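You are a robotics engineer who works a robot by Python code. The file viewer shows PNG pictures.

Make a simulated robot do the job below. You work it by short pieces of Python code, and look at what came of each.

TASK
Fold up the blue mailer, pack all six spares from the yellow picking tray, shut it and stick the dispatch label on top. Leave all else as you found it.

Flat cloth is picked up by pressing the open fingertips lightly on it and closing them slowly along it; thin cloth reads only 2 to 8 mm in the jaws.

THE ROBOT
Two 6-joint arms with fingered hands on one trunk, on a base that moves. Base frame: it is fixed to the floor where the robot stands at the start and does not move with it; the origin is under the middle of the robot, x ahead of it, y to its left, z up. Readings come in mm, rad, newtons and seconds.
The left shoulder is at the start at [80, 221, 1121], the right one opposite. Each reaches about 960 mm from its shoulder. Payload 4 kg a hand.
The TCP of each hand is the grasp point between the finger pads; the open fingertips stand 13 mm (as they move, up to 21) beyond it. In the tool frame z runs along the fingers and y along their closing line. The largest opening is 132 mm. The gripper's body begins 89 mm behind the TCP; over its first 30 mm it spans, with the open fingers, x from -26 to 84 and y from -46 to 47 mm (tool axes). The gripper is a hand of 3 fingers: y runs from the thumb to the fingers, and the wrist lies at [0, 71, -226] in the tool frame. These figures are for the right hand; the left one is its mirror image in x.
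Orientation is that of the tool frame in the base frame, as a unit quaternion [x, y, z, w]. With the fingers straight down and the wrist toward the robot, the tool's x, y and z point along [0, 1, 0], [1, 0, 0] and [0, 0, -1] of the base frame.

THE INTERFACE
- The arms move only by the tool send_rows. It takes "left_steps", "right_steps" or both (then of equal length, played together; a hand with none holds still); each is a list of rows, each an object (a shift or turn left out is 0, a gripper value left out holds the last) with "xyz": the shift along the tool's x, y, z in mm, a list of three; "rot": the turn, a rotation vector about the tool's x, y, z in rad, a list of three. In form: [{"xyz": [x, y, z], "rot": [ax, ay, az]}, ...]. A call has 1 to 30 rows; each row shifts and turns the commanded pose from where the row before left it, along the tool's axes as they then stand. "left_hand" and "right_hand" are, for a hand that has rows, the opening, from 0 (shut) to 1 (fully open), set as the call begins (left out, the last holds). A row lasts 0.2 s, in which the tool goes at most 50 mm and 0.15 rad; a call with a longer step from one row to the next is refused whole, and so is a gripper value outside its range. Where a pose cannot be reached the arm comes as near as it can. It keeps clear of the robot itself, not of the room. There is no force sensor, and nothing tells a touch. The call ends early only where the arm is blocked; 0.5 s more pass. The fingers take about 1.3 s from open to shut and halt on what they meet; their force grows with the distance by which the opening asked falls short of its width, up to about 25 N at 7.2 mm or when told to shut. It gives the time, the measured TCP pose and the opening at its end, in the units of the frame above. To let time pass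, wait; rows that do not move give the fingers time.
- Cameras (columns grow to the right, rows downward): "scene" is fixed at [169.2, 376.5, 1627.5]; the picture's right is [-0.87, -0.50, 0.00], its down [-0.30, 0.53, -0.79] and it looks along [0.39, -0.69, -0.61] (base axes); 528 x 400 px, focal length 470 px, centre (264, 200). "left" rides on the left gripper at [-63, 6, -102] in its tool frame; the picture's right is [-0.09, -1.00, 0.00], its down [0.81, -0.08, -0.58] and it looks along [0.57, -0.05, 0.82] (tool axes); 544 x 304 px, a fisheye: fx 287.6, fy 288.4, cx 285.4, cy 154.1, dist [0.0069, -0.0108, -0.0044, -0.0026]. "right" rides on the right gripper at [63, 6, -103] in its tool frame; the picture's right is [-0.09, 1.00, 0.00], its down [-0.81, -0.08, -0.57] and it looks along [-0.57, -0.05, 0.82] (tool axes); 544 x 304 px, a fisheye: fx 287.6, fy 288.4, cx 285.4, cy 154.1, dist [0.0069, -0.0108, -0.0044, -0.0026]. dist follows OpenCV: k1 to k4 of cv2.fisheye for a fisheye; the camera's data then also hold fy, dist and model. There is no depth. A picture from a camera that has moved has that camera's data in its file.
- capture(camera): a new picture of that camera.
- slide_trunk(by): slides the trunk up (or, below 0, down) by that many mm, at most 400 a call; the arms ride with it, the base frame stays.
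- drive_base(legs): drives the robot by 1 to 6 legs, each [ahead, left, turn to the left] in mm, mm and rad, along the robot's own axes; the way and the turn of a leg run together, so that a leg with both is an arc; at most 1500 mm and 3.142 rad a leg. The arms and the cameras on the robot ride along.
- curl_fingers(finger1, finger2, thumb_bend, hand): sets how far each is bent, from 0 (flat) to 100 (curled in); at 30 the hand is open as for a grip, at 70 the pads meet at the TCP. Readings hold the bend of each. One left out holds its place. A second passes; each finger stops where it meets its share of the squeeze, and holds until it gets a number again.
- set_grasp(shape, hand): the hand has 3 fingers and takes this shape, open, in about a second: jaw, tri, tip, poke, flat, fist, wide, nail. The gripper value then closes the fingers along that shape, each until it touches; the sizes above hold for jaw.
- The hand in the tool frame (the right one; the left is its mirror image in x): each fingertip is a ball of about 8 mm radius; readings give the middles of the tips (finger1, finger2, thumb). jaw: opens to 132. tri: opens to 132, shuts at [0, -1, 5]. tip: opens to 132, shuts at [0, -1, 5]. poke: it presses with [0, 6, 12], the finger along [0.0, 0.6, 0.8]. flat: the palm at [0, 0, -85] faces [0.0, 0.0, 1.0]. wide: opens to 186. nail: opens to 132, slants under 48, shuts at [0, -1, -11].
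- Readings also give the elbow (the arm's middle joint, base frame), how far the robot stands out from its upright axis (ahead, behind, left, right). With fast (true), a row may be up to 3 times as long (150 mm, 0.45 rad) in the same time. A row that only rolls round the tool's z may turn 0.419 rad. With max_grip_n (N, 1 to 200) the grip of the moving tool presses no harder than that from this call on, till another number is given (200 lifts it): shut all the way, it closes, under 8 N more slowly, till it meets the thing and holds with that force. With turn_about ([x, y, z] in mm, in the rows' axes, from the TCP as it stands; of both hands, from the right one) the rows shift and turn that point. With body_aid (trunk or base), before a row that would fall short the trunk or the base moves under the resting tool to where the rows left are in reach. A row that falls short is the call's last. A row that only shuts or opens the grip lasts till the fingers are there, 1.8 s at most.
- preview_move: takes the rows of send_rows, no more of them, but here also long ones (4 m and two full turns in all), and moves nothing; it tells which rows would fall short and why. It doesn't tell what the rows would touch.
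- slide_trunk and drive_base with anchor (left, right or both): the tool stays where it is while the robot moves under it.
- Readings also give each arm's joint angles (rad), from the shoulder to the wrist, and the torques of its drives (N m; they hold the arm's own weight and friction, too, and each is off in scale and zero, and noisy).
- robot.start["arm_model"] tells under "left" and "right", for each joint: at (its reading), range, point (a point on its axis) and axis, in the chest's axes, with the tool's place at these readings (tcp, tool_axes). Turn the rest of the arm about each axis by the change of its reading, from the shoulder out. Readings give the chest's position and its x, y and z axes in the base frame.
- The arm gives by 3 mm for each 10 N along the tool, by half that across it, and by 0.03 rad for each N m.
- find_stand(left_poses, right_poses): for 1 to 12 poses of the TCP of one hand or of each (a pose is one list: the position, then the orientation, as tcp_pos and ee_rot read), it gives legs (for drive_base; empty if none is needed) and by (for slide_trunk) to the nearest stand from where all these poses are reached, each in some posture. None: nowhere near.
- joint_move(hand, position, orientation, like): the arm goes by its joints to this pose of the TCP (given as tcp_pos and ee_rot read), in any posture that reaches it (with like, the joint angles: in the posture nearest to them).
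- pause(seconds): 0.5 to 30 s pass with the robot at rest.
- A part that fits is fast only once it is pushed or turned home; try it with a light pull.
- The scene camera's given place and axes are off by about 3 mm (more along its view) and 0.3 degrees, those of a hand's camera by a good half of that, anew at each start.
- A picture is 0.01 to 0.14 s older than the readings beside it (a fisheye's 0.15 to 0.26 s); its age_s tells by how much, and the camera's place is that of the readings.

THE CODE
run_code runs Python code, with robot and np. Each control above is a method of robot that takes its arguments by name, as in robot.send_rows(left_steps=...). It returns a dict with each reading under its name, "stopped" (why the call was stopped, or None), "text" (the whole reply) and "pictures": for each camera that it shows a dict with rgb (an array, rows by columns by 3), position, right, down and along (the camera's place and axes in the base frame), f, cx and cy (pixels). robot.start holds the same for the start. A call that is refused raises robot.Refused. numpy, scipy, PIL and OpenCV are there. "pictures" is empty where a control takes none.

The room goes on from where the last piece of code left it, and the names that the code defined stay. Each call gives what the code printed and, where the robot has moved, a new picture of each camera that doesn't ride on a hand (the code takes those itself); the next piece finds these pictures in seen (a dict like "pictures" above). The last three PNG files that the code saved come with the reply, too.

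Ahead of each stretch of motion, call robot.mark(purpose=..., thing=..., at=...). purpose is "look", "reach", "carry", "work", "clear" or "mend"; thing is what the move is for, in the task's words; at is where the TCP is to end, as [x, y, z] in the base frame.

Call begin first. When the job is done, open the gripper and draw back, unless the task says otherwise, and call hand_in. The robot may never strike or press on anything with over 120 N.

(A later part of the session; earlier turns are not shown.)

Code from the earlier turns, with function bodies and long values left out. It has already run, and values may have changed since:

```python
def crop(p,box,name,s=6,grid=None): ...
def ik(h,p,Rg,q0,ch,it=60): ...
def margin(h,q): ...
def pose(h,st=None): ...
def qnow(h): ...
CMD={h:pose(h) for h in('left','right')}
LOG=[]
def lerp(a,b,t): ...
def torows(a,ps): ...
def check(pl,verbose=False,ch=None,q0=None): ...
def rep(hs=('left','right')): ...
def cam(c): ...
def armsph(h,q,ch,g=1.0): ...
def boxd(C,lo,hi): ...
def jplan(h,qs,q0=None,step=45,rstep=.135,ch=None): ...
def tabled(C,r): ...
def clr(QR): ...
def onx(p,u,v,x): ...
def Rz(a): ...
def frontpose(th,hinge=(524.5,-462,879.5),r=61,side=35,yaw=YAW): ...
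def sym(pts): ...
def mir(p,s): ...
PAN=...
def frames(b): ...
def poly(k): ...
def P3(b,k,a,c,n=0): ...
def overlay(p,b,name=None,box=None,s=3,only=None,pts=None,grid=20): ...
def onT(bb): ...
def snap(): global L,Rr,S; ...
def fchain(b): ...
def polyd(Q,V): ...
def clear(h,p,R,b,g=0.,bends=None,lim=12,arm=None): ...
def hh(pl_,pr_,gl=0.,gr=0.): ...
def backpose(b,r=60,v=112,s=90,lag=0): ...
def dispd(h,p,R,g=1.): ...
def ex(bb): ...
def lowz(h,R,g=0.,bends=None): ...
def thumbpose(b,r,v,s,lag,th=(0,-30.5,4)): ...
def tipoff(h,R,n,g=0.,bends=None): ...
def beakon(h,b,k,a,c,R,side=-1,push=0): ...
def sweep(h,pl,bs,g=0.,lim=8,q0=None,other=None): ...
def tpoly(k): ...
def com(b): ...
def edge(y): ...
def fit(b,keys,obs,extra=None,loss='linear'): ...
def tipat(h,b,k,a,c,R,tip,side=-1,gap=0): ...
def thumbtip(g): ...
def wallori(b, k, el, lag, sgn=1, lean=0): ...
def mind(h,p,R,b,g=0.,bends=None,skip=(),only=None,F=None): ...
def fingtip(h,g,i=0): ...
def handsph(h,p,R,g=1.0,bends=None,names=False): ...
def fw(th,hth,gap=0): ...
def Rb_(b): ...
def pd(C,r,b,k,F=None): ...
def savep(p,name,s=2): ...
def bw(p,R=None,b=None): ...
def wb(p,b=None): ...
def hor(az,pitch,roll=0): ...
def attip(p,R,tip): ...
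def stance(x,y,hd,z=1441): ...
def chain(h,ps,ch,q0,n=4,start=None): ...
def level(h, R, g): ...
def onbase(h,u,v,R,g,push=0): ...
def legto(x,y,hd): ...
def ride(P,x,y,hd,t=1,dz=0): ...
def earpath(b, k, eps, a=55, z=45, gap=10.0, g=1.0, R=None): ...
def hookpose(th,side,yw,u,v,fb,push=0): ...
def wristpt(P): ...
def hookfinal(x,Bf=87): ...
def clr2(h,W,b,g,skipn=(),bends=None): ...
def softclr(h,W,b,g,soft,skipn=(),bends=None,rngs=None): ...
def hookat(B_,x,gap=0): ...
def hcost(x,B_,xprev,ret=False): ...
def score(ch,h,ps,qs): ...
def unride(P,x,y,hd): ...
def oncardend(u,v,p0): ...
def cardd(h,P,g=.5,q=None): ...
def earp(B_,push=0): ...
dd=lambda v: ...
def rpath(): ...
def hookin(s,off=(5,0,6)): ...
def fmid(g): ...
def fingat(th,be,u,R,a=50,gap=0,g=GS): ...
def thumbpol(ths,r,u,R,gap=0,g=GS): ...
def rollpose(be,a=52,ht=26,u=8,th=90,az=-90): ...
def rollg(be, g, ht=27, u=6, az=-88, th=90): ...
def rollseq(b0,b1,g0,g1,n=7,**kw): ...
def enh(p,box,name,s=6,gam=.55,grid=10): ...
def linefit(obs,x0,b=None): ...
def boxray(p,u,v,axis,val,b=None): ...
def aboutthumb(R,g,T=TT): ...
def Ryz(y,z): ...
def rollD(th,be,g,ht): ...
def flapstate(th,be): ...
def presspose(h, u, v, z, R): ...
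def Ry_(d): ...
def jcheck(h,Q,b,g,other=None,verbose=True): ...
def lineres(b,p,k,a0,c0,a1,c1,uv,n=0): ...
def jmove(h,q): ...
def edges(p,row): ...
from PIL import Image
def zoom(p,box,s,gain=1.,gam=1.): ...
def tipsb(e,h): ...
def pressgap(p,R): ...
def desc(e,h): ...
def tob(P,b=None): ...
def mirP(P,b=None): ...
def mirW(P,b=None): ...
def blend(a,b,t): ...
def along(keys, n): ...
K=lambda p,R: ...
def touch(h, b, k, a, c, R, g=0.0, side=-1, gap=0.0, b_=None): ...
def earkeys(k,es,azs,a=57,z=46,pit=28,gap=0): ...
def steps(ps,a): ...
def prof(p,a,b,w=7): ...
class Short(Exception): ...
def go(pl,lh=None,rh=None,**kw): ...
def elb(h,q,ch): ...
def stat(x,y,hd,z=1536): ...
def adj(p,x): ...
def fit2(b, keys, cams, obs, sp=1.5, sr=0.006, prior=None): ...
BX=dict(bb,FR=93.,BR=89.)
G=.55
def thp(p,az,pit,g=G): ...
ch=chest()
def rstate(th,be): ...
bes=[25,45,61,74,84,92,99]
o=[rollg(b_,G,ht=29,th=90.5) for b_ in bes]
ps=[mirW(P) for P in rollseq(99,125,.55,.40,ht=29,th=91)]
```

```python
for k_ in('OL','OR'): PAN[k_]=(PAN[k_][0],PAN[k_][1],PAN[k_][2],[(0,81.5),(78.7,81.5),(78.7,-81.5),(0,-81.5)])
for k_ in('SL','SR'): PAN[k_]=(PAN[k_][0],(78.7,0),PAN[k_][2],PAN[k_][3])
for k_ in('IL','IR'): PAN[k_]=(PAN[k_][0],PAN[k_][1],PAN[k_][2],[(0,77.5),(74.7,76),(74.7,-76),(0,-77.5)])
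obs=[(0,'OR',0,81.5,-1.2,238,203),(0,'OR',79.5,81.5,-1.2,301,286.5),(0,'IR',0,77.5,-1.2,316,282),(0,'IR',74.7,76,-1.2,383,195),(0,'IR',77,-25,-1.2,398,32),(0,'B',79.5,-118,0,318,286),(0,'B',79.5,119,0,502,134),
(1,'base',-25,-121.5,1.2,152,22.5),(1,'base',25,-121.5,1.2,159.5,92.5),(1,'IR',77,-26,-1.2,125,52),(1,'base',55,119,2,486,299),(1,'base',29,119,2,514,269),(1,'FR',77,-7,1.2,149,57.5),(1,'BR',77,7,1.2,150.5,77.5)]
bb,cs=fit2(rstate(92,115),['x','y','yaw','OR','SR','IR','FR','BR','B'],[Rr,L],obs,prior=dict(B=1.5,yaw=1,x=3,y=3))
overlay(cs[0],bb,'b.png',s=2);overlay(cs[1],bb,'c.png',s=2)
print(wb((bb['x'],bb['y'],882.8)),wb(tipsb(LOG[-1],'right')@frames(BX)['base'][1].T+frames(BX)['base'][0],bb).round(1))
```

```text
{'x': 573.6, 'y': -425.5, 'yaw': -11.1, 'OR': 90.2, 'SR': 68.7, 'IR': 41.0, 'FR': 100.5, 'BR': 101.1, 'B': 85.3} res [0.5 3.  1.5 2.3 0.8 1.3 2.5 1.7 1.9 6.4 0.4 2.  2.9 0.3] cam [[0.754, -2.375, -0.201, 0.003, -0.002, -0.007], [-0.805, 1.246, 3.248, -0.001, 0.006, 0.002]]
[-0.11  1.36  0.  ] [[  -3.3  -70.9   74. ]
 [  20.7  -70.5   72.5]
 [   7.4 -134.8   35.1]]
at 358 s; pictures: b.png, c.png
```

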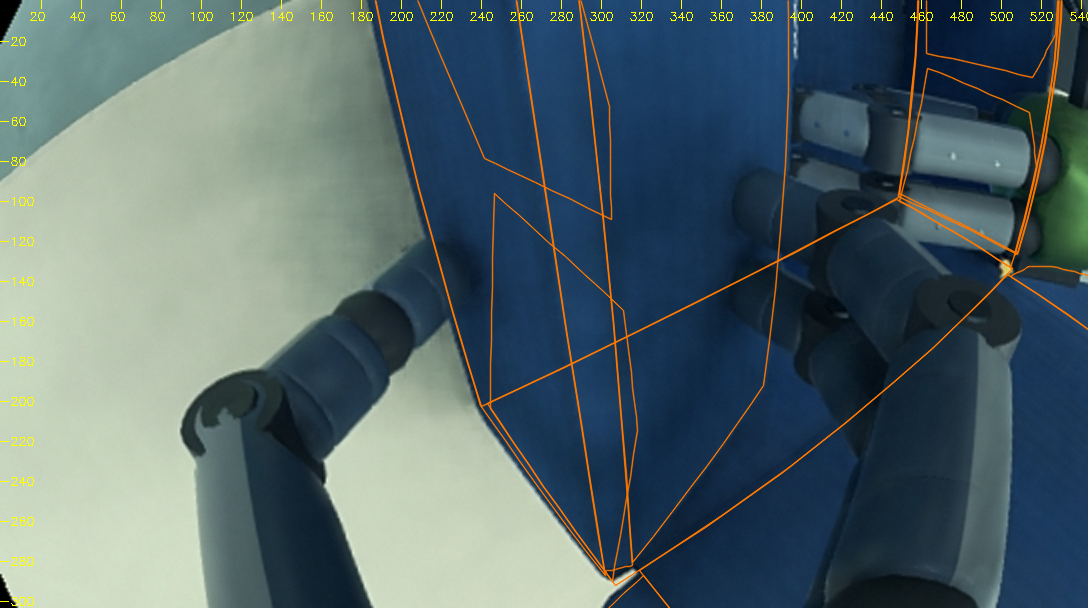

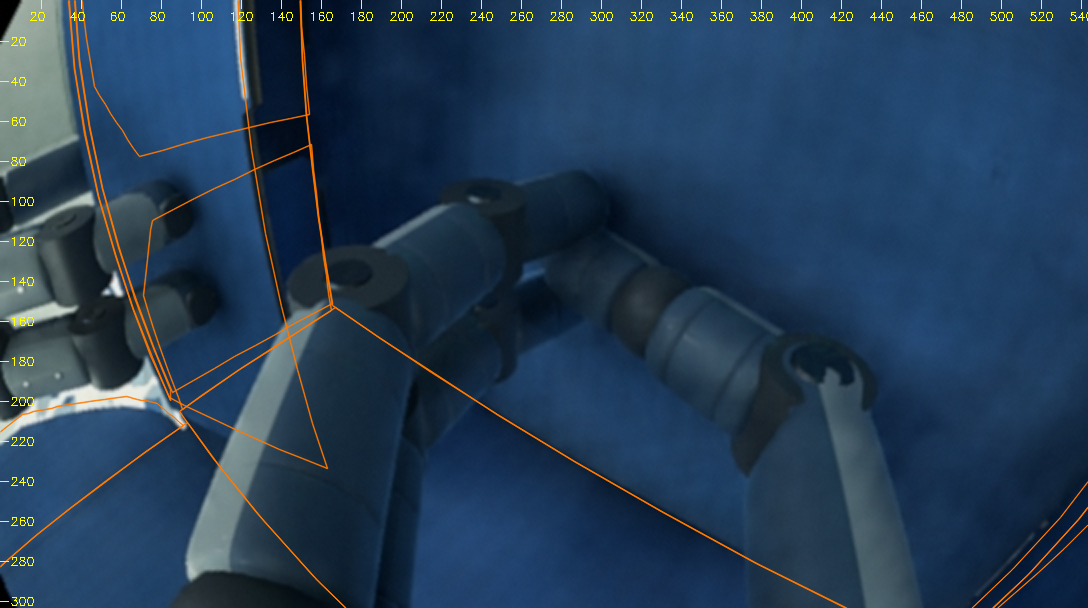

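```python
overlay(S,bb,'a.png',box=(200,140,360,270),s=7)
crop(S,(200,140,360,270),'b.png',s=7,grid=10)
for z in(3,6,9,12,15):print(z,boxray(cs[1],150.5,77.5,2,z,bb),boxray(cs[1],149,57.5,2,z,bb))
print('free',[boxray(cs[1],*uv,2,12.5,bb) for uv in[(137,69.5),(142,55.5)]])
```

```text
3 [  15.3 -128.2    3. ] [  -0.4 -127.3    3. ]
6 [  13.2 -122.5    6. ] [  -2.  -121.6    6. ]
9 [  11.1 -116.8    9. ] [  -3.6 -115.9    9. ]
12 [   8.9 -111.1   12. ] [  -5.3 -110.2   12. ]
15 [   6.8 -105.4   15. ] [  -6.9 -104.5   15. ]
free [array([   6.6, -130.1,   12.5]), array([  -5.4, -119.3,   12.5])]
at 358 s; pictures: a.png, b.png
```

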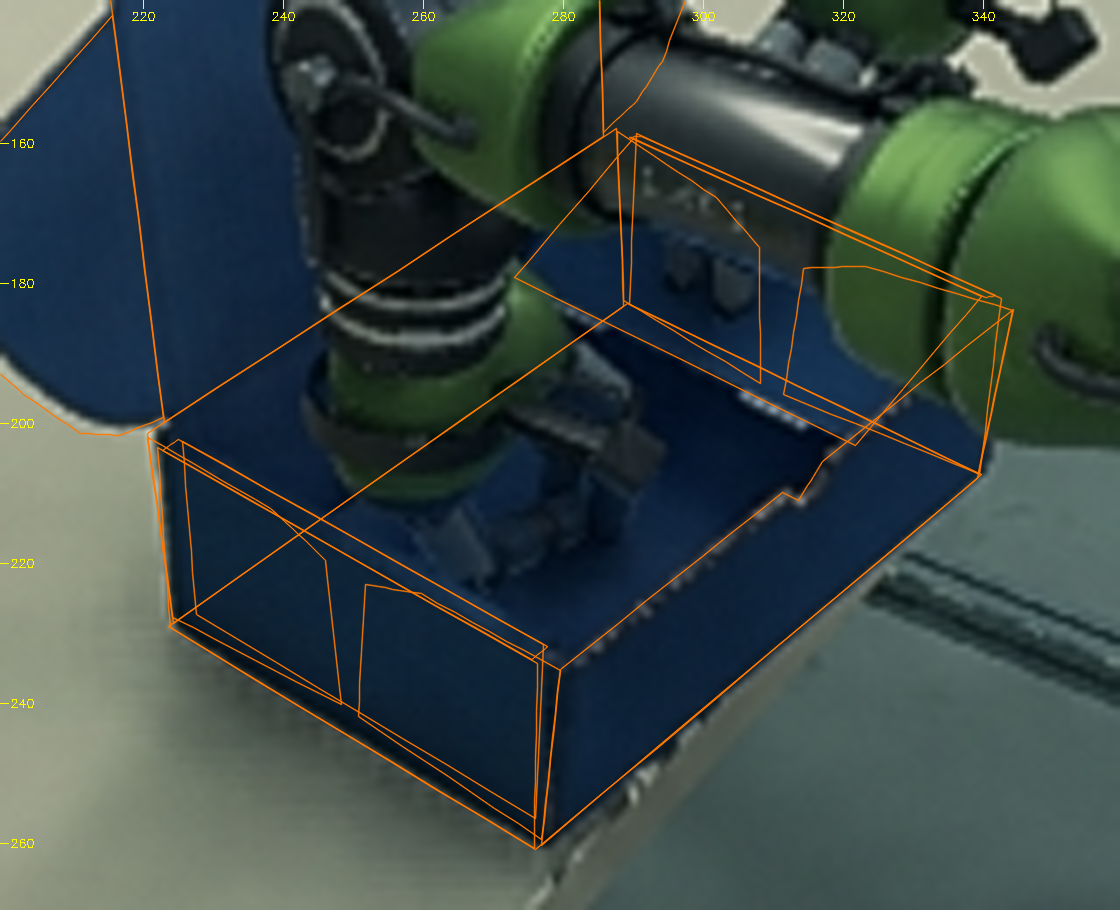

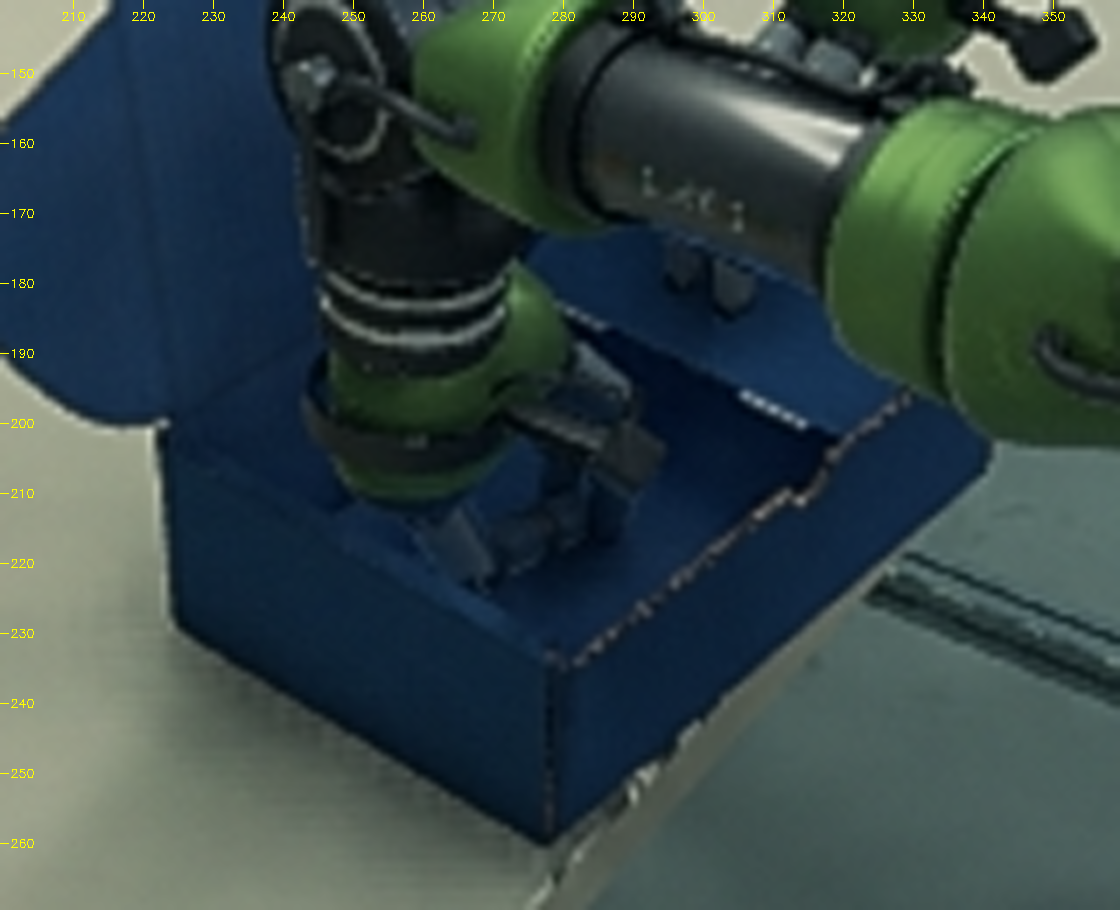

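```python
BX.update(x=bb['x'],y=bb['y'],yaw=-10.9,B=85.3)
def rg(be,g,ht,th): 
    o=rollg(be,g,ht=ht,th=th);return mirW(o[0]),o[1],o[2]
print('now',wb(CMD['right'][0]))
o=[rg(118+(97-118)*t,.40+(.55-.40)*t,30,89+(86-89)*t) for t in (np.arange(7)+1)/7];print([(wb(x[0][0]).round(1).tolist(),round(x[1]),round(x[2])) for x in o])
ps=[x[0] for x in o];print(steps(ps,CMD['right']))
robot.mark(purpose='mend',thing='right side wall of the blue mailer',at=[float(x) for x in ps[-1][0]])
go({'right':ps},rh=.55);snap();overlay(Rr,rstate(88,97),'b.png',s=2);enh(L,(20,0,200,200),'a.png',s=5,gam=.45);print(tipsb(LOG[-1],'right').round(1))
```

```text
now [   7.75 -109.71   50.55]
[([6.9, -112.6, 56.3], 43, 51), ([6.9, -112.0, 57.3], 45, 50), ([6.9, -111.4, 58.3], 47, 50), ([6.9, -111.0, 59.5], 49, 49), ([6.9, -110.8, 60.9], 50, 48), ([7.0, -110.8, 62.3], 52, 46), ([7.0, -110.8, 63.8], 54, 45)]
(np.float64(6.5), np.float64(0.168))
Traceback (most recent call last):
  File "code205", line 9, in <module>
    go({'right':ps},rh=.55);snap();overlay(Rr,rstate(88,97),'b.png',s=2);enh(L,(20,0,200,200),'a.png',s=5,gam=.45);print(tipsb(LOG[-1],'right').round(1))
    ~~^^^^^^^^^^^^^^^^^^^^^
  File "code189", line 10, in go
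    r=upd(robot.send_rows(**a,**kw))
          ~~~~~~~~~~~~~~~^^^^^^^^^^
Refused: row 1 steps farther than a row can; nothing moved
at 358 s; pictures: scene
```

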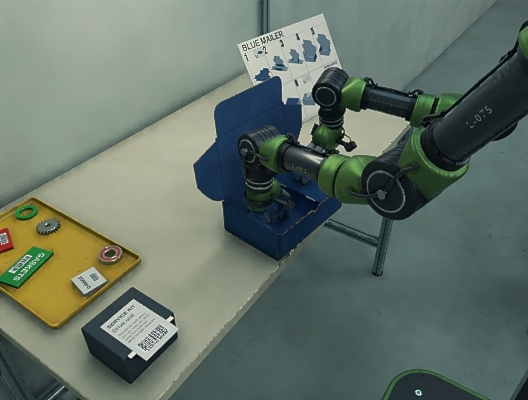

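```python
Pe=rg(100,.55,30,86)[0];ps=[lerp(CMD['right'],Pe,(i+1)/7) for i in range(7)];print(steps(ps,CMD['right']))
robot.mark(purpose='mend',thing='right side wall of the blue mailer',at=[float(x) for x in ps[-1][0]])
go({'right':ps},rh=.55);snap();overlay(Rr,rstate(88,97),'b.png',s=2);enh(L,(20,0,200,200),'a.png',s=5,gam=.45);print(tipsb(LOG[-1],'right').round(1))
```

```text
(np.float64(1.7), np.float64(0.03))
right tcp [ 559.3 -531.9  946.8] dev [-0.6  1.9  1.8] rotdev [0.003, -0.001, -0.003] grip 71.8 q [-0.08  0.2   1.44  0.03 -1.63 -1.33]
[[  -5.1  -70.7   89.1]
 [  19.3  -71.1   89.8]
 [   5.  -138.1   30.3]]
at 360 s; pictures: scene, b.png, a.png
```

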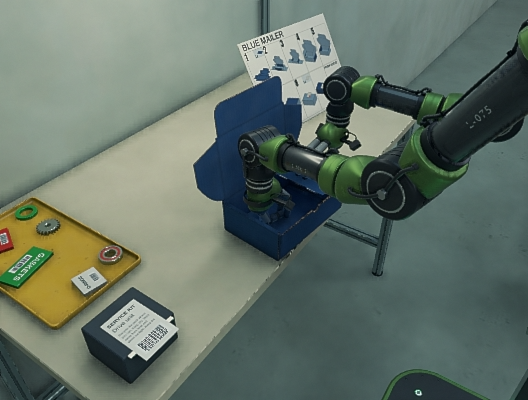

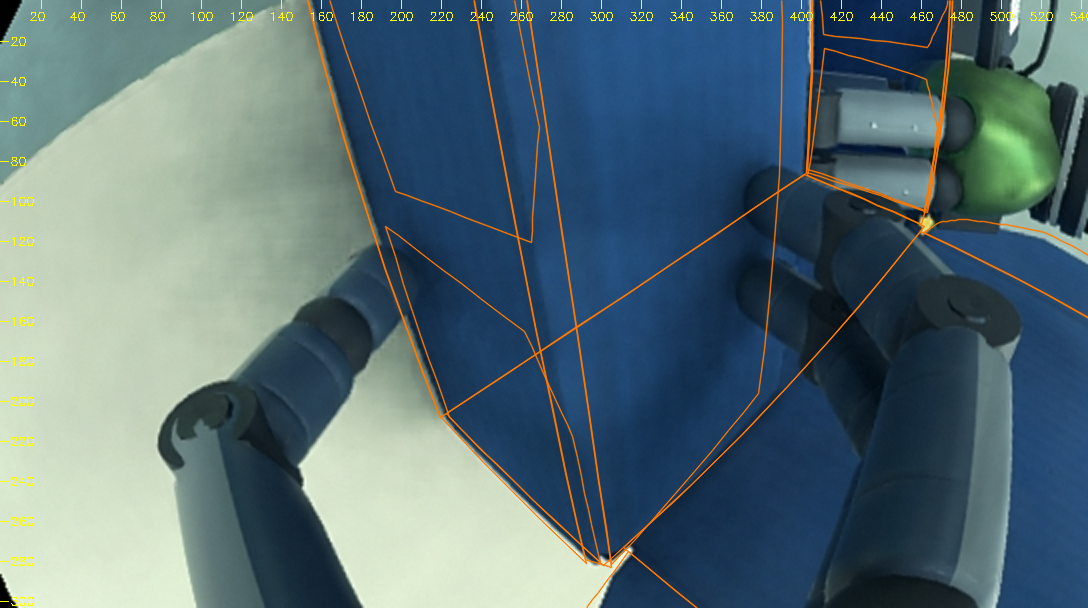

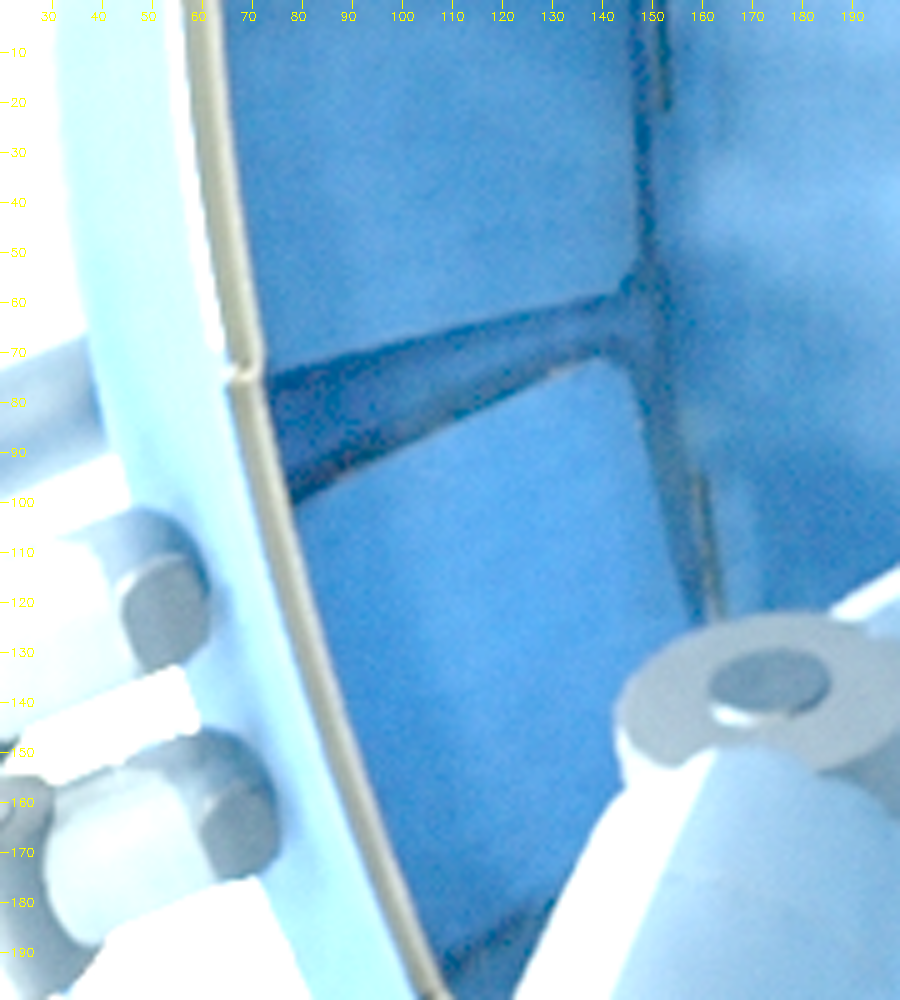

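```python
def rp2(phi,a,Tv,ht,u=6.,H=(-120.3,81.5),az=89):
    f=np.radians(phi);Fc=np.array([H[0]+a*np.cos(f)+9.2*np.sin(f),H[1]-a*np.sin(f)+9.2*np.cos(f)]);d=Fc-[Tv,ht];D=np.linalg.norm(d)
    g_=(D-17)/132;pit=np.degrees(np.arctan2(d[0],d[1]));return bw(*attip((u,Tv,ht),hor(az,pit),thumbtip(g_))),g_,pit
Pe,g1,pit=rp2(29,45,-139.5,31);print(wb(Pe[0]),g1,pit)
ps=[lerp(CMD['right'],Pe,(i+1)/7) for i in range(7)]
robot.mark(purpose='work',thing='right side wall of the blue mailer',at=[float(x) for x in ps[-1][0]])
go({'right':ps},rh=float(g1));snap();overlay(Rr,dict(BX,OR=89.5,SR=68,IR=50),'b.png',s=2);enh(L,(70,0,200,200),'a.png',s=5,gam=.45);print(tipsb(LOG[-1],'right').round(1),g1*132)
```

```text
[   6.5  -111.06   53.37] 0.42379513379171707 59.76426442912362
right tcp [ 558.3 -534.9  938.9] dev [-0.6  0.9  2.7] rotdev [0.003, -0.001, 0.002] grip 54.0 q [-0.16  0.24  1.41 -0.16 -1.7  -1.28]
[[  -5.3  -75.4   70.4]
 [  18.   -76.4   70.7]
 [   5.9 -137.2   36. ]] 55.940957660506655
at 362 s; pictures: scene, b.png, a.png
```

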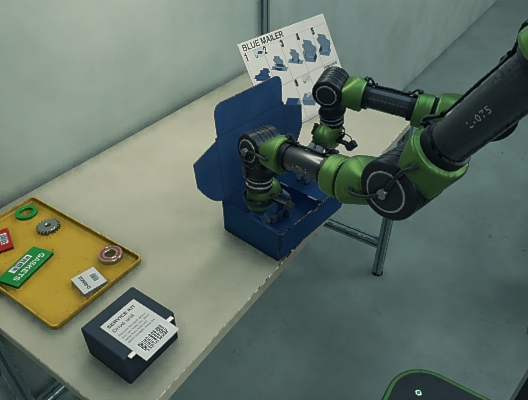

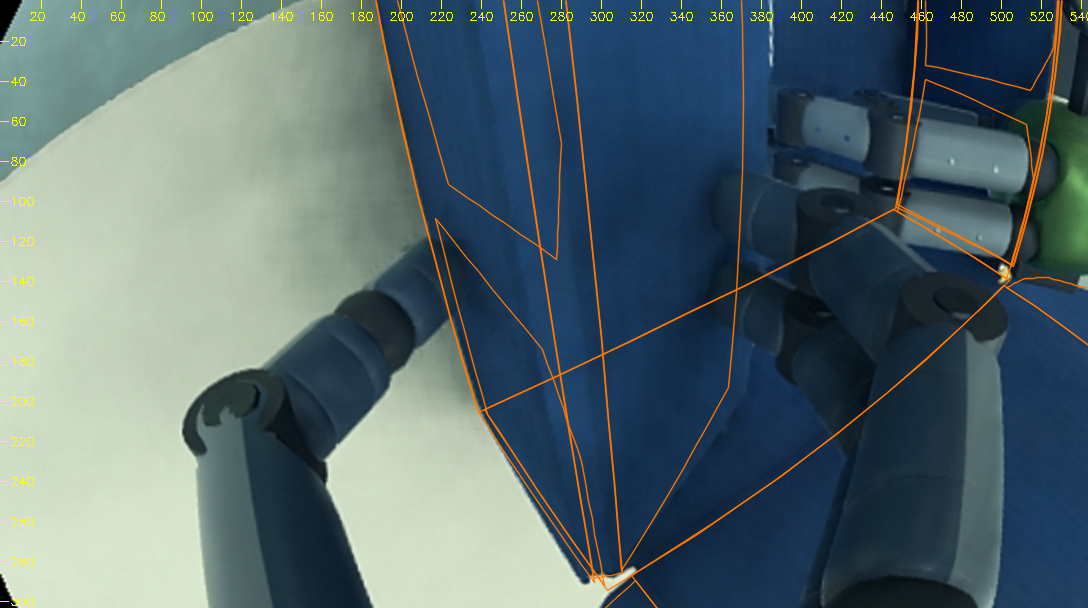

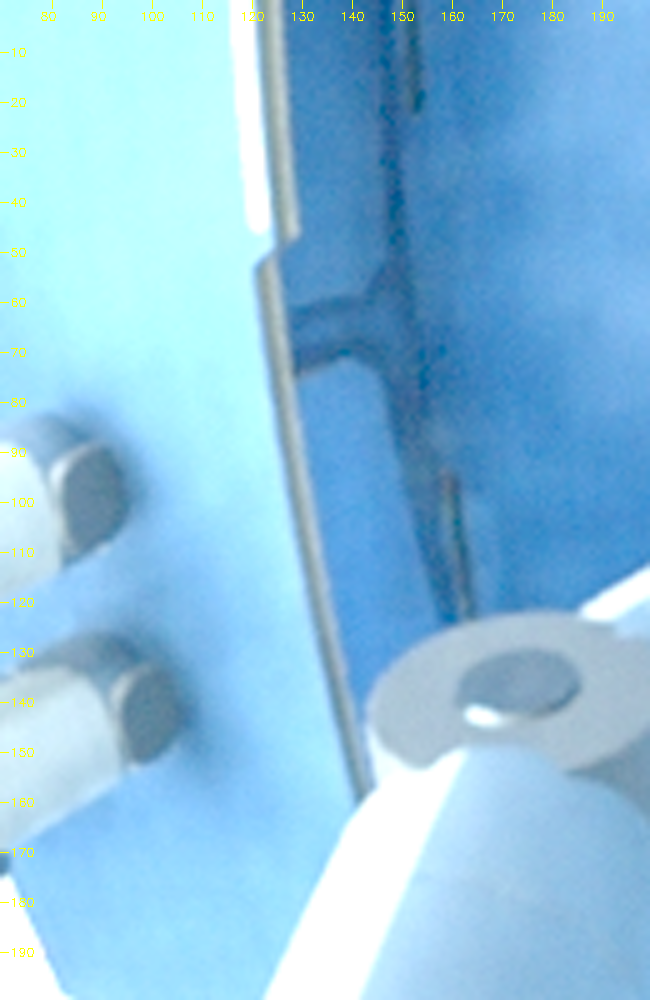

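```python
Pe,g1,pit=rp2(58,44,-138.3,31);print(wb(Pe[0]),g1,pit)
ps=[lerp(CMD['right'],Pe,(i+1)/7) for i in range(7)];check({'right':ps})
go({'right':ps},rh=float(g1));snap();overlay(Rr,dict(BX,OR=89.5,SR=68,IR=80),'b.png',s=2);enh(L,(30,0,230,220),'a.png',s=4,gam=.55);print(tipsb(LOG[-1],'right').round(1),g1*132)
```

```text
[   6.39 -115.77   44.61] 0.267680611550792 69.81124522185692
right rows 7 margin 0.27 err 0.0 jump 0.04 |q6|min 1.69 elbow zmin 1183 q [-0.23  0.28  1.33 -0.32 -1.73 -1.23]
right tcp [ 557.4 -539.8  929.3] dev [-0.5  0.6  1.9] rotdev [-0.001, -0.002, 0.002] grip 40.1 q [-0.24  0.27  1.35 -0.33 -1.75 -1.23]
[[  -5.4  -85.6   52. ]
 [  18.   -85.    52.5]
 [   5.8 -137.2   35. ]] 35.333840724704544
at 365 s; pictures: scene, b.png, a.png
```

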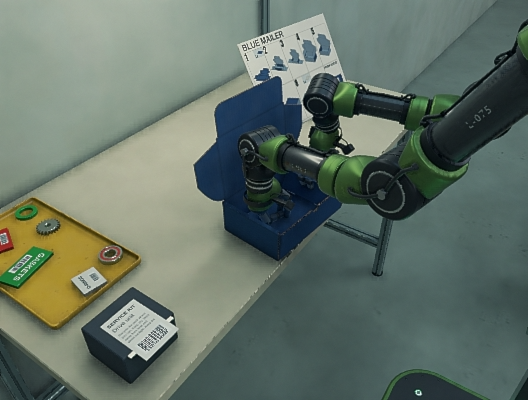

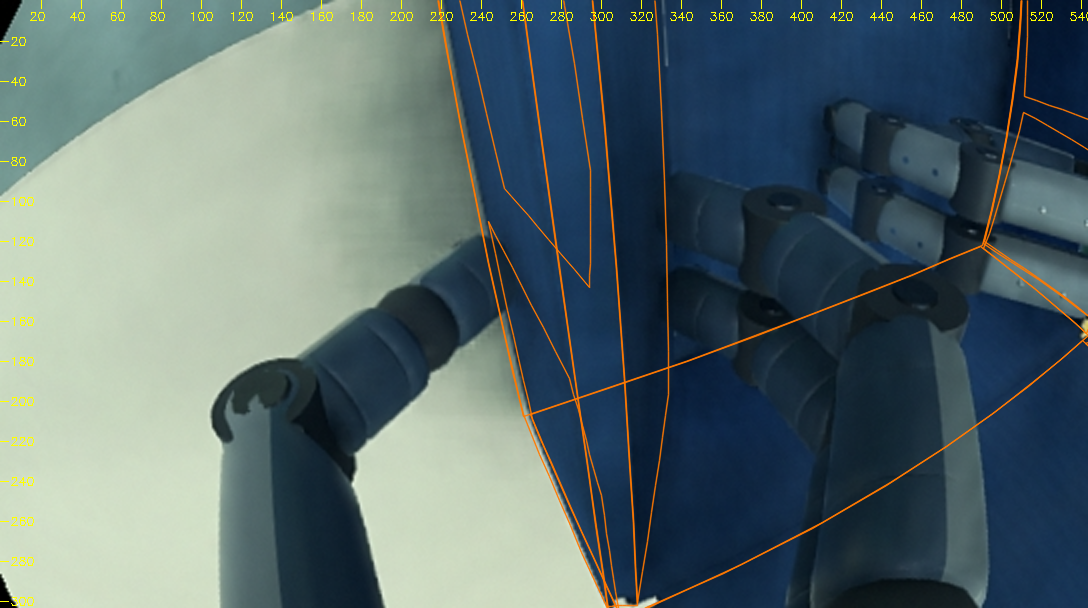

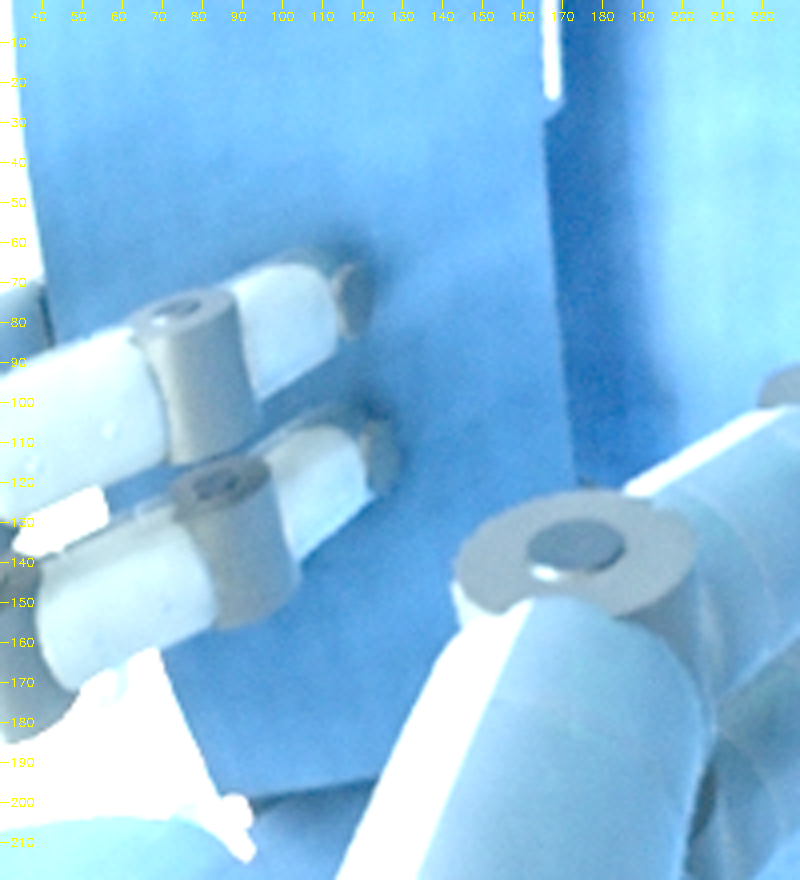

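```python
Pe=bw([4,-126,33],Ry_(-20)@hor(89,76))
ps=[lerp(CMD['right'],Pe,(i+1)/7) for i in range(7)];check({'right':ps});print(steps(ps,CMD['right']),clear('right',*Pe,dict(BX,OR=90,SR=70,IR=110),.08,lim=12),hh(pose('left'),Pe,0,.1))
robot.mark(purpose='work',thing='right inner wall of the blue mailer',at=[float(x) for x in ps[-1][0]])
go({'right':ps},rh=0.,max_grip_n=15);snap();BX.update(OR=90,SR=70,IR=111,FR=90,BR=90);overlay(Rr,BX,'b.png',s=2);enh(L,(90,0,210,150),'a.png',s=7,gam=.55);T_=tipsb(LOG[-1],'right');print(T_.round(1),T_[:2,1]-T_[2,1]-16)
```

```text
right rows 7 margin 0.30 err 0.0 jump 0.04 |q6|min 1.52 elbow zmin 1167 q [-0.34  0.09  1.5  -0.55 -1.52 -1.  ]
(np.float64(2.2), np.float64(0.052)) ['FR:f1tip -1i', 'BR:thtip 3o', 'OR:thtip 2o', 'SR:f1p 8o', 'IR:f2tip -1o'] (76, 'f1p', 'f2p')
right tcp [ 552.9 -545.9  922.7] dev [-0.8  4.1  6.9] rotdev [0.01, 0.001, 0.007] grip 22.2 q [-0.34  0.09  1.53 -0.55 -1.54 -1.01]
[[  -8.4 -101.6   36. ]
 [  13.2 -103.3   45. ]
 [   4.  -134.2   36.6]] [16.59 14.93]
at 367 s; pictures: scene, b.png, a.png
```

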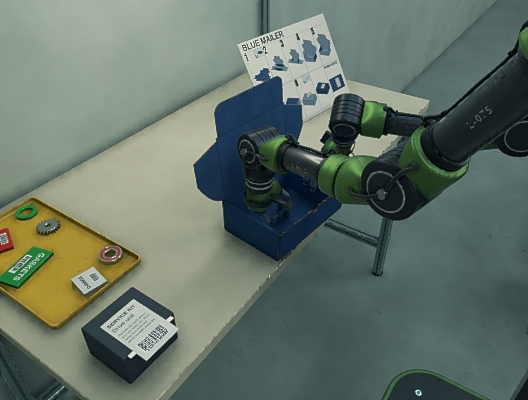

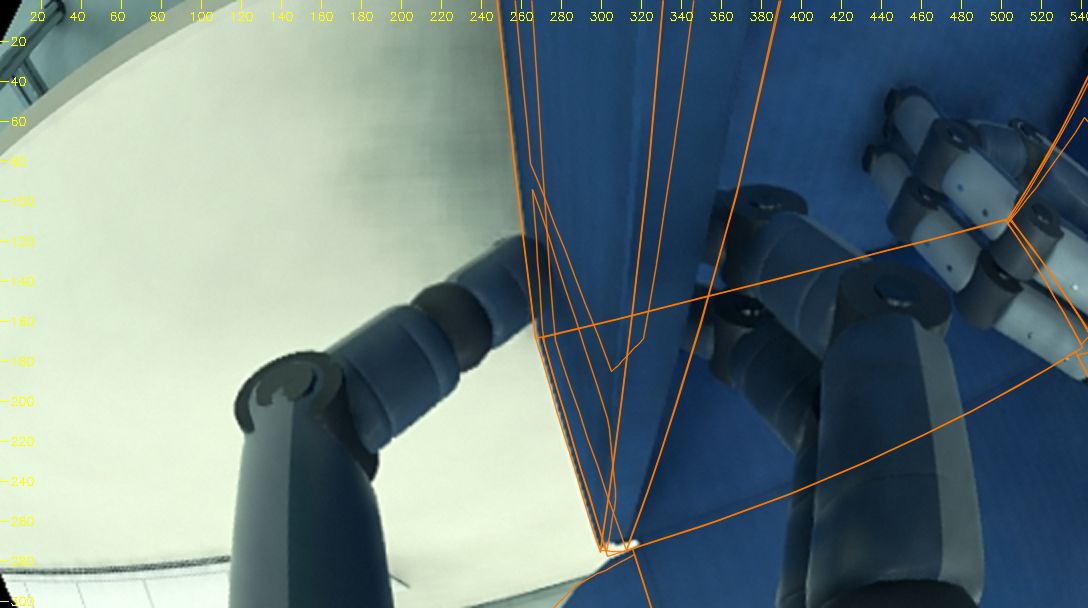

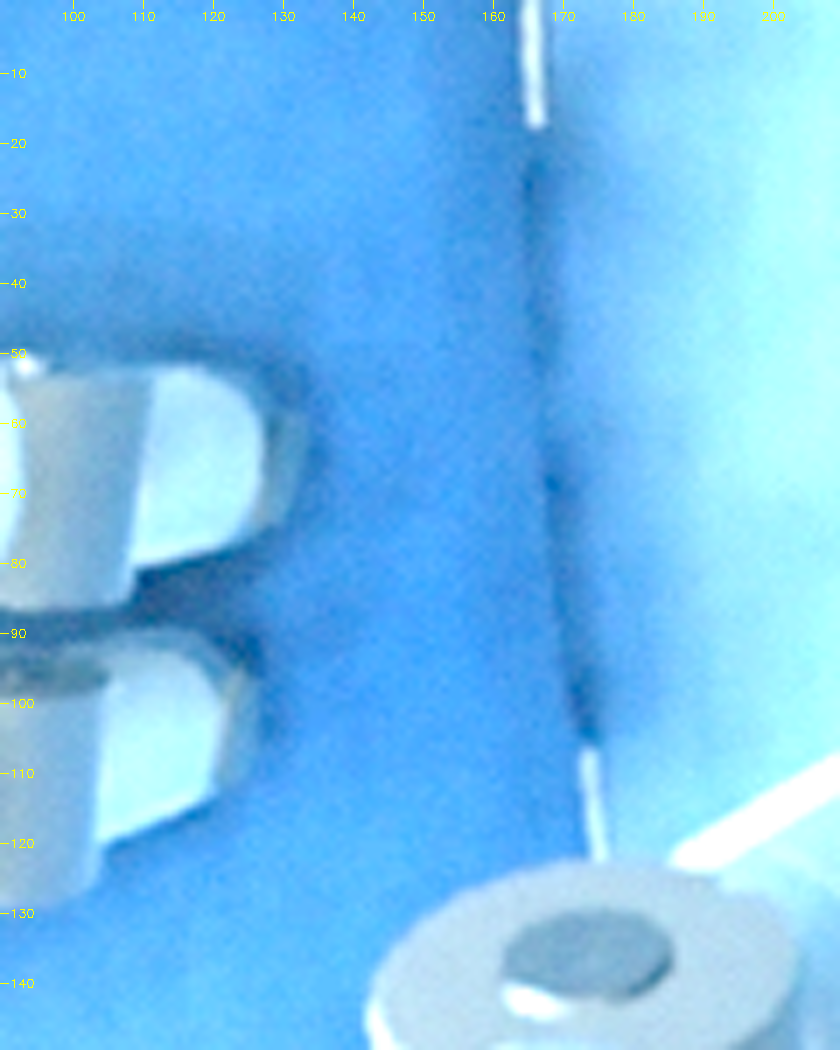

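```python
Pe=bw([4,-125,41.5],Ry_(-20)@hor(89,76))
ps=[lerp(CMD['right'],Pe,min(1,(i+1)/3)) for i in range(6)]
go({'right':ps},rh=0.,max_grip_n=200);snap();overlay(Rr,BX,'b.png',s=2);enh(L,(90,0,210,150),'a.png',s=7,gam=.55);T_=tipsb(LOG[-1],'right');print(T_.round(1),T_[:2,1]-T_[2,1]-16)
```

```text
right tcp [ 553.4 -547.1  924.7] dev [-0.4  1.9  0.4] rotdev [0.003, 0.006, 0.004] grip 20.2 q [-0.35  0.09  1.54 -0.55 -1.55 -1.02]
[[  -7.7 -105.4   39. ]
 [  15.1 -107.3   46. ]
 [   4.7 -135.3   38.6]] [13.97 12.05]
at 371 s; pictures: scene, b.png, a.png
```

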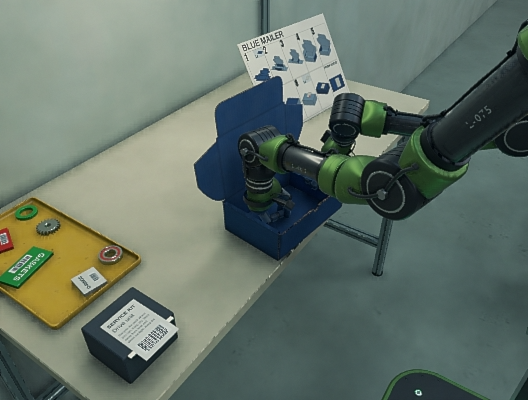

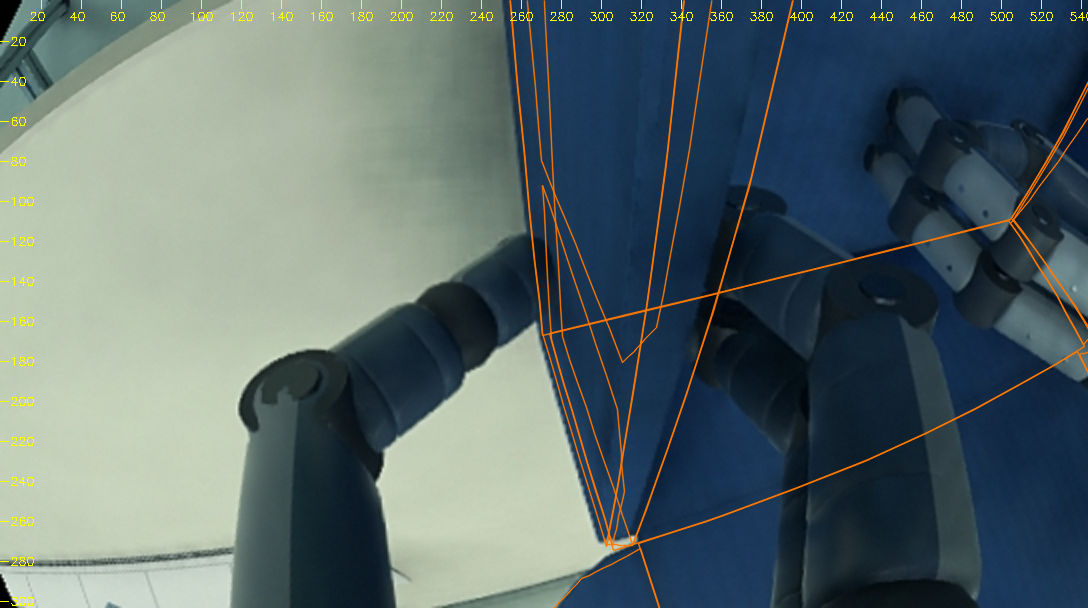

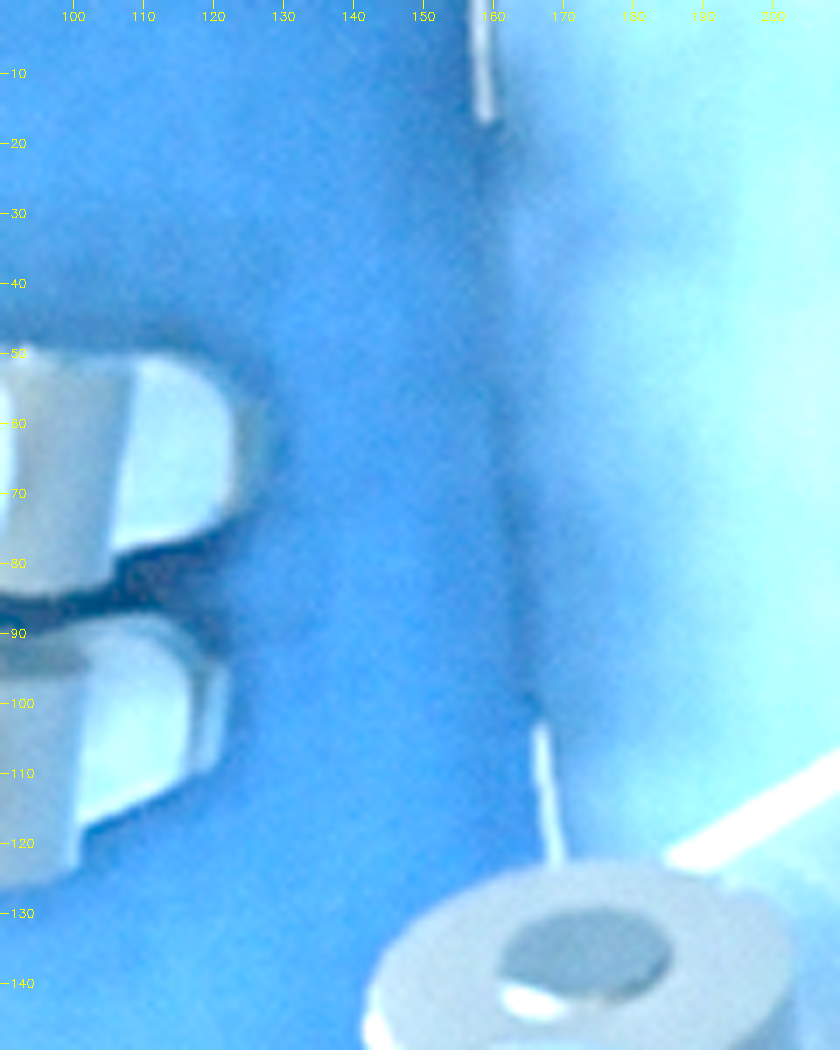

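```python
T0=np.array([4.7,-136.5,39.5]);pc,Rc=tob(CMD['right'])
Rn=Ry_(-20)@hor(89,69);pe=T0+Rn@Rc.T@(pc-T0)+[0,0,3]
Pe=bw(pe,Rn);print(pe,clear('right',*Pe,BX,.1,lim=12))
ps=[lerp(CMD['right'],Pe,min(1,(i+1)/3)) for i in range(4)]
go({'right':ps});snap();overlay(Rr,BX,'b.png',s=2);enh(L,(90,0,210,150),'a.png',s=7,gam=.55);T_=tipsb(LOG[-1],'right');print(T_.round(1),T_[:2,1]-T_[2,1]-16)
```

```text
[   3.52 -125.34   45.8 ] ['FR:f1tip 5i', 'BR:thtip 4o', 'OR:thtip 1o', 'SR:f2m 6i', 'IR:f2tip 1o']
right tcp [ 553.  -548.4  927.7] dev [-0.3  0.8 -0.9] rotdev [-0.007, 0.002, -0.003] grip 11.9 q [-0.29  0.05  1.59 -0.45 -1.48 -1.07]
[[  -8.4 -111.4   42.3]
 [  13.6 -111.2   50.4]
 [   5.2 -131.8   40.6]] [4.4  4.58]
at 373 s; pictures: scene, b.png, a.png
```

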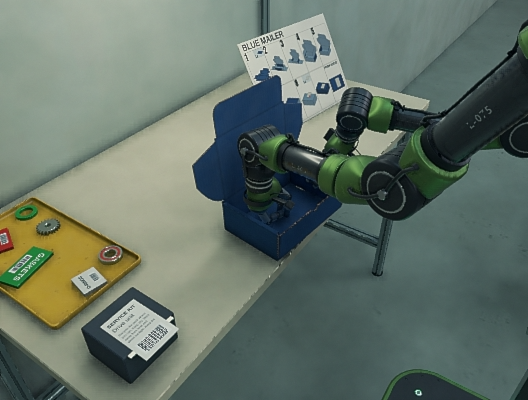

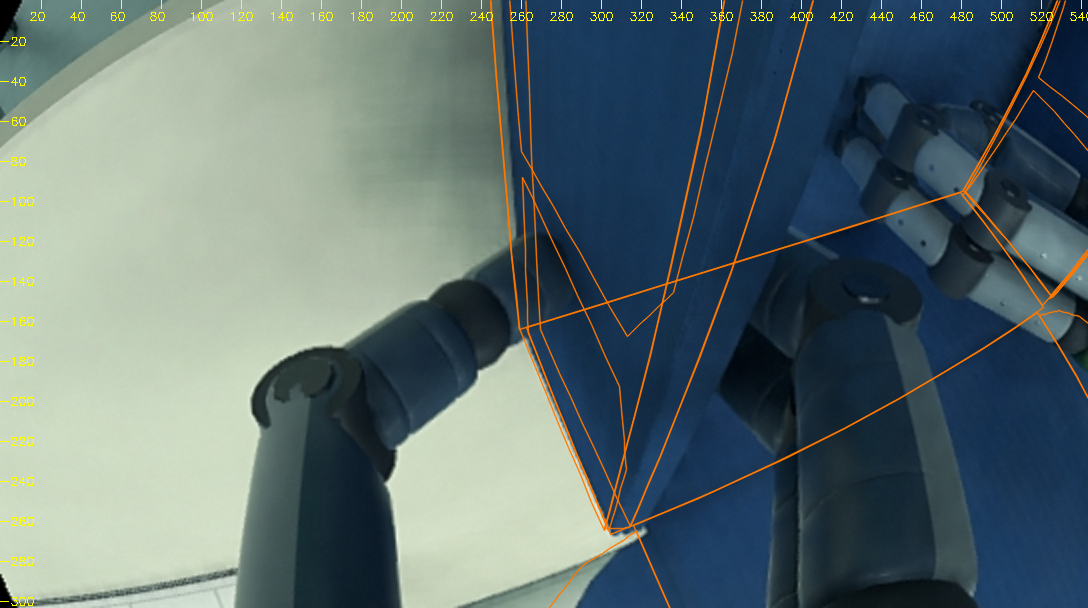

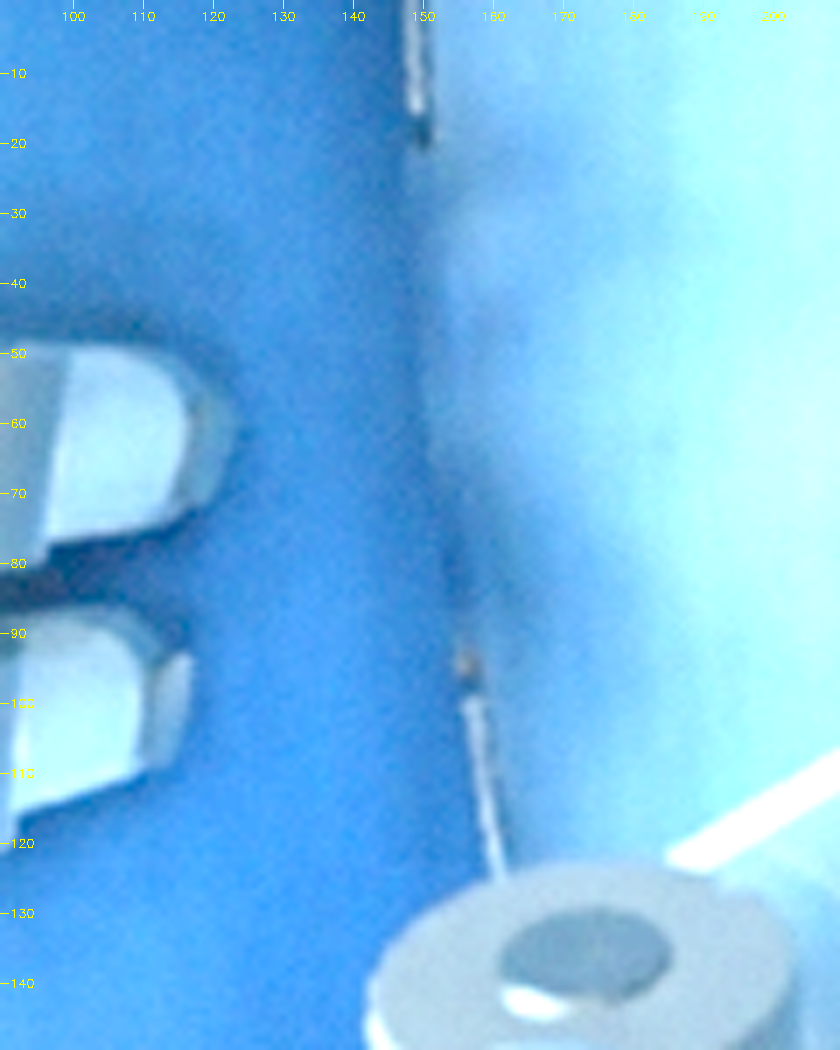

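```python
print([boxray(Rr,*uv,2,z_) for uv,z_ in[((432,0),83),((392,115),83),((318,264),83),((305,267),79.5)]])
Rq=hor(-70,25)
PR=bw(pe+[0,-1.5,-3],Rn)
lk=along([CMD['left'],bw([14,-4,50],hor(-87,50)),bw([36,-45,100],hor(-77,34)),bw([48,-100,108],Rq),bw([50,-130,104],Rq)],8)
q=qnow('left')
for P in lk+[bw([50,-130,85],Rq)]:
    q,e=ik('left',*P,q,ch);C,r_=armsph('left',q,ch,0.);C2,r2=armsph('right',qnow('right'),ch,.08)
    print(wb(P[0]).round(),'m%.2f'%margin('left',q),clear('left',*P,BX,0.,lim=12,arm=q),hh(P,pose('right'),0.,.08),(np.linalg.norm(C[:,None]-C2,axis=2)-r_[:,None]-r2).min().round())
print(steps(lk,CMD['left']),robot.preview_move(left_steps=torows(CMD['left'],lk+[bw([50,-130,75],Rq)]))['text'])
```

```text
[array([ -74.6, -115.7,   83. ]), array([ -46.4, -115.4,   83. ]), array([  77.1, -118.4,   83. ]), array([  88.8, -124.3,   79.5])]
[12. -2. 34.] m0.51 [] (77, 'f1p', 'f2p') 78.0
[17. -9. 57.] m0.47 [] (68, 'f1m', 'f2m') 69.0
[ 23. -22.  71.] m0.47 [] (57, 'f1m', 'f2p') 58.0
[ 30. -34.  86.] m0.48 [] (48, 'f1d', 'f2m') 49.0
[ 36. -47. 100.] m0.50 [] (38, 'f1tip', 'f2m') 39.0
[ 42. -74. 104.] m0.57 [] (23, 'f1tip', 'f2m') 24.0
[  48. -101.  108.] m0.65 [] (24, 'f1tip', 'f2m') 24.0
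[  50. -130.  104.] m0.70 ['BR:thd 9i', 'OR:thd 9i', 'SR:thm 4o', 'IR:thm 4o'] (16, 'thm', 'f2m') 17.0
[  50. -130.   85.] m0.75 ['BR:thd -8o', 'OR:thd -7i', 'SR:thd -10o', 'IR:thd -8o'] (12, 'thm', 'f2m') 13.0
(np.float64(29.3), np.float64(0.098)) every row is in reach
left fingertips at the last pose, as now bent (base frame): [[589.0, -570.0, 964.0], [613.0, -566.0, 964.0], [600.0, -562.0, 962.0]]
at 373 s; pictures: scene
```

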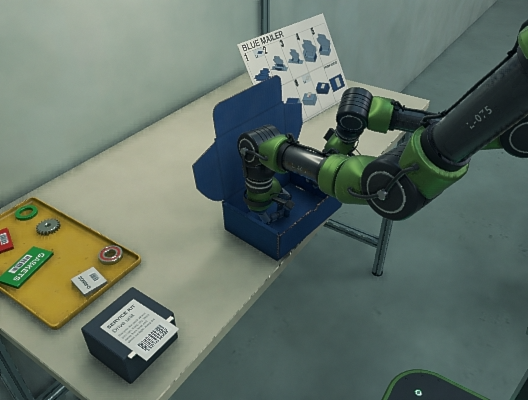

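```python
go({'right':[PR,PR]},rh=0.,max_grip_n=8);T_=tipsb(LOG[-1],'right');print(T_[:2,1]-T_[2,1]-16)
robot.mark(purpose='reach',thing='right wall top of the blue mailer',at=[float(x) for x in lk[-1][0]])
go({'left':lk});snap();Ra,La_=Rr,L
print([boxray(Rr,*uv,2,z_) for uv,z_ in[((432,0),83),((392,115),83),((318,264),83),((305,267),79.5)]])
Image.fromarray(zoom(Rr,(0,0,544,304),2,1.8,.8)).save('r.png');Image.fromarray(zoom(L,(0,0,544,304),2,1.8,.8)).save('l.png')
T_=tipsb(LOG[-1],'right');print(T_,T_[:2,1]-T_[2,1]-16)
```

```text
right tcp [ 552.9 -549.4  927.2] dev [-0.1  1.3  1.6] rotdev [-0.007, 0.002, -0.003] grip 10.8 q [-0.29  0.05  1.59 -0.45 -1.48 -1.07]
[4.98 5.21]
left tcp [ 599.7 -559.9  994. ] dev [1.6 2.7 7.2] rotdev [-0.006, 0.003, 0.0] grip 0.0 q [-0.33  0.34  1.22  0.39 -1.33 -1.06]
[array([ -74.5, -116.8,   83. ]), array([ -46.1, -116.4,   83. ]), array([  78.6, -119.3,   83. ]), array([  90.2, -125.2,   79.5])]
[[  -8.31 -113.37   40.64]
 [  13.99 -113.15   48.08]
 [   4.42 -134.35   38.41]] [4.97 5.2 ]
at 377 s; pictures: scene, r.png, l.png
```

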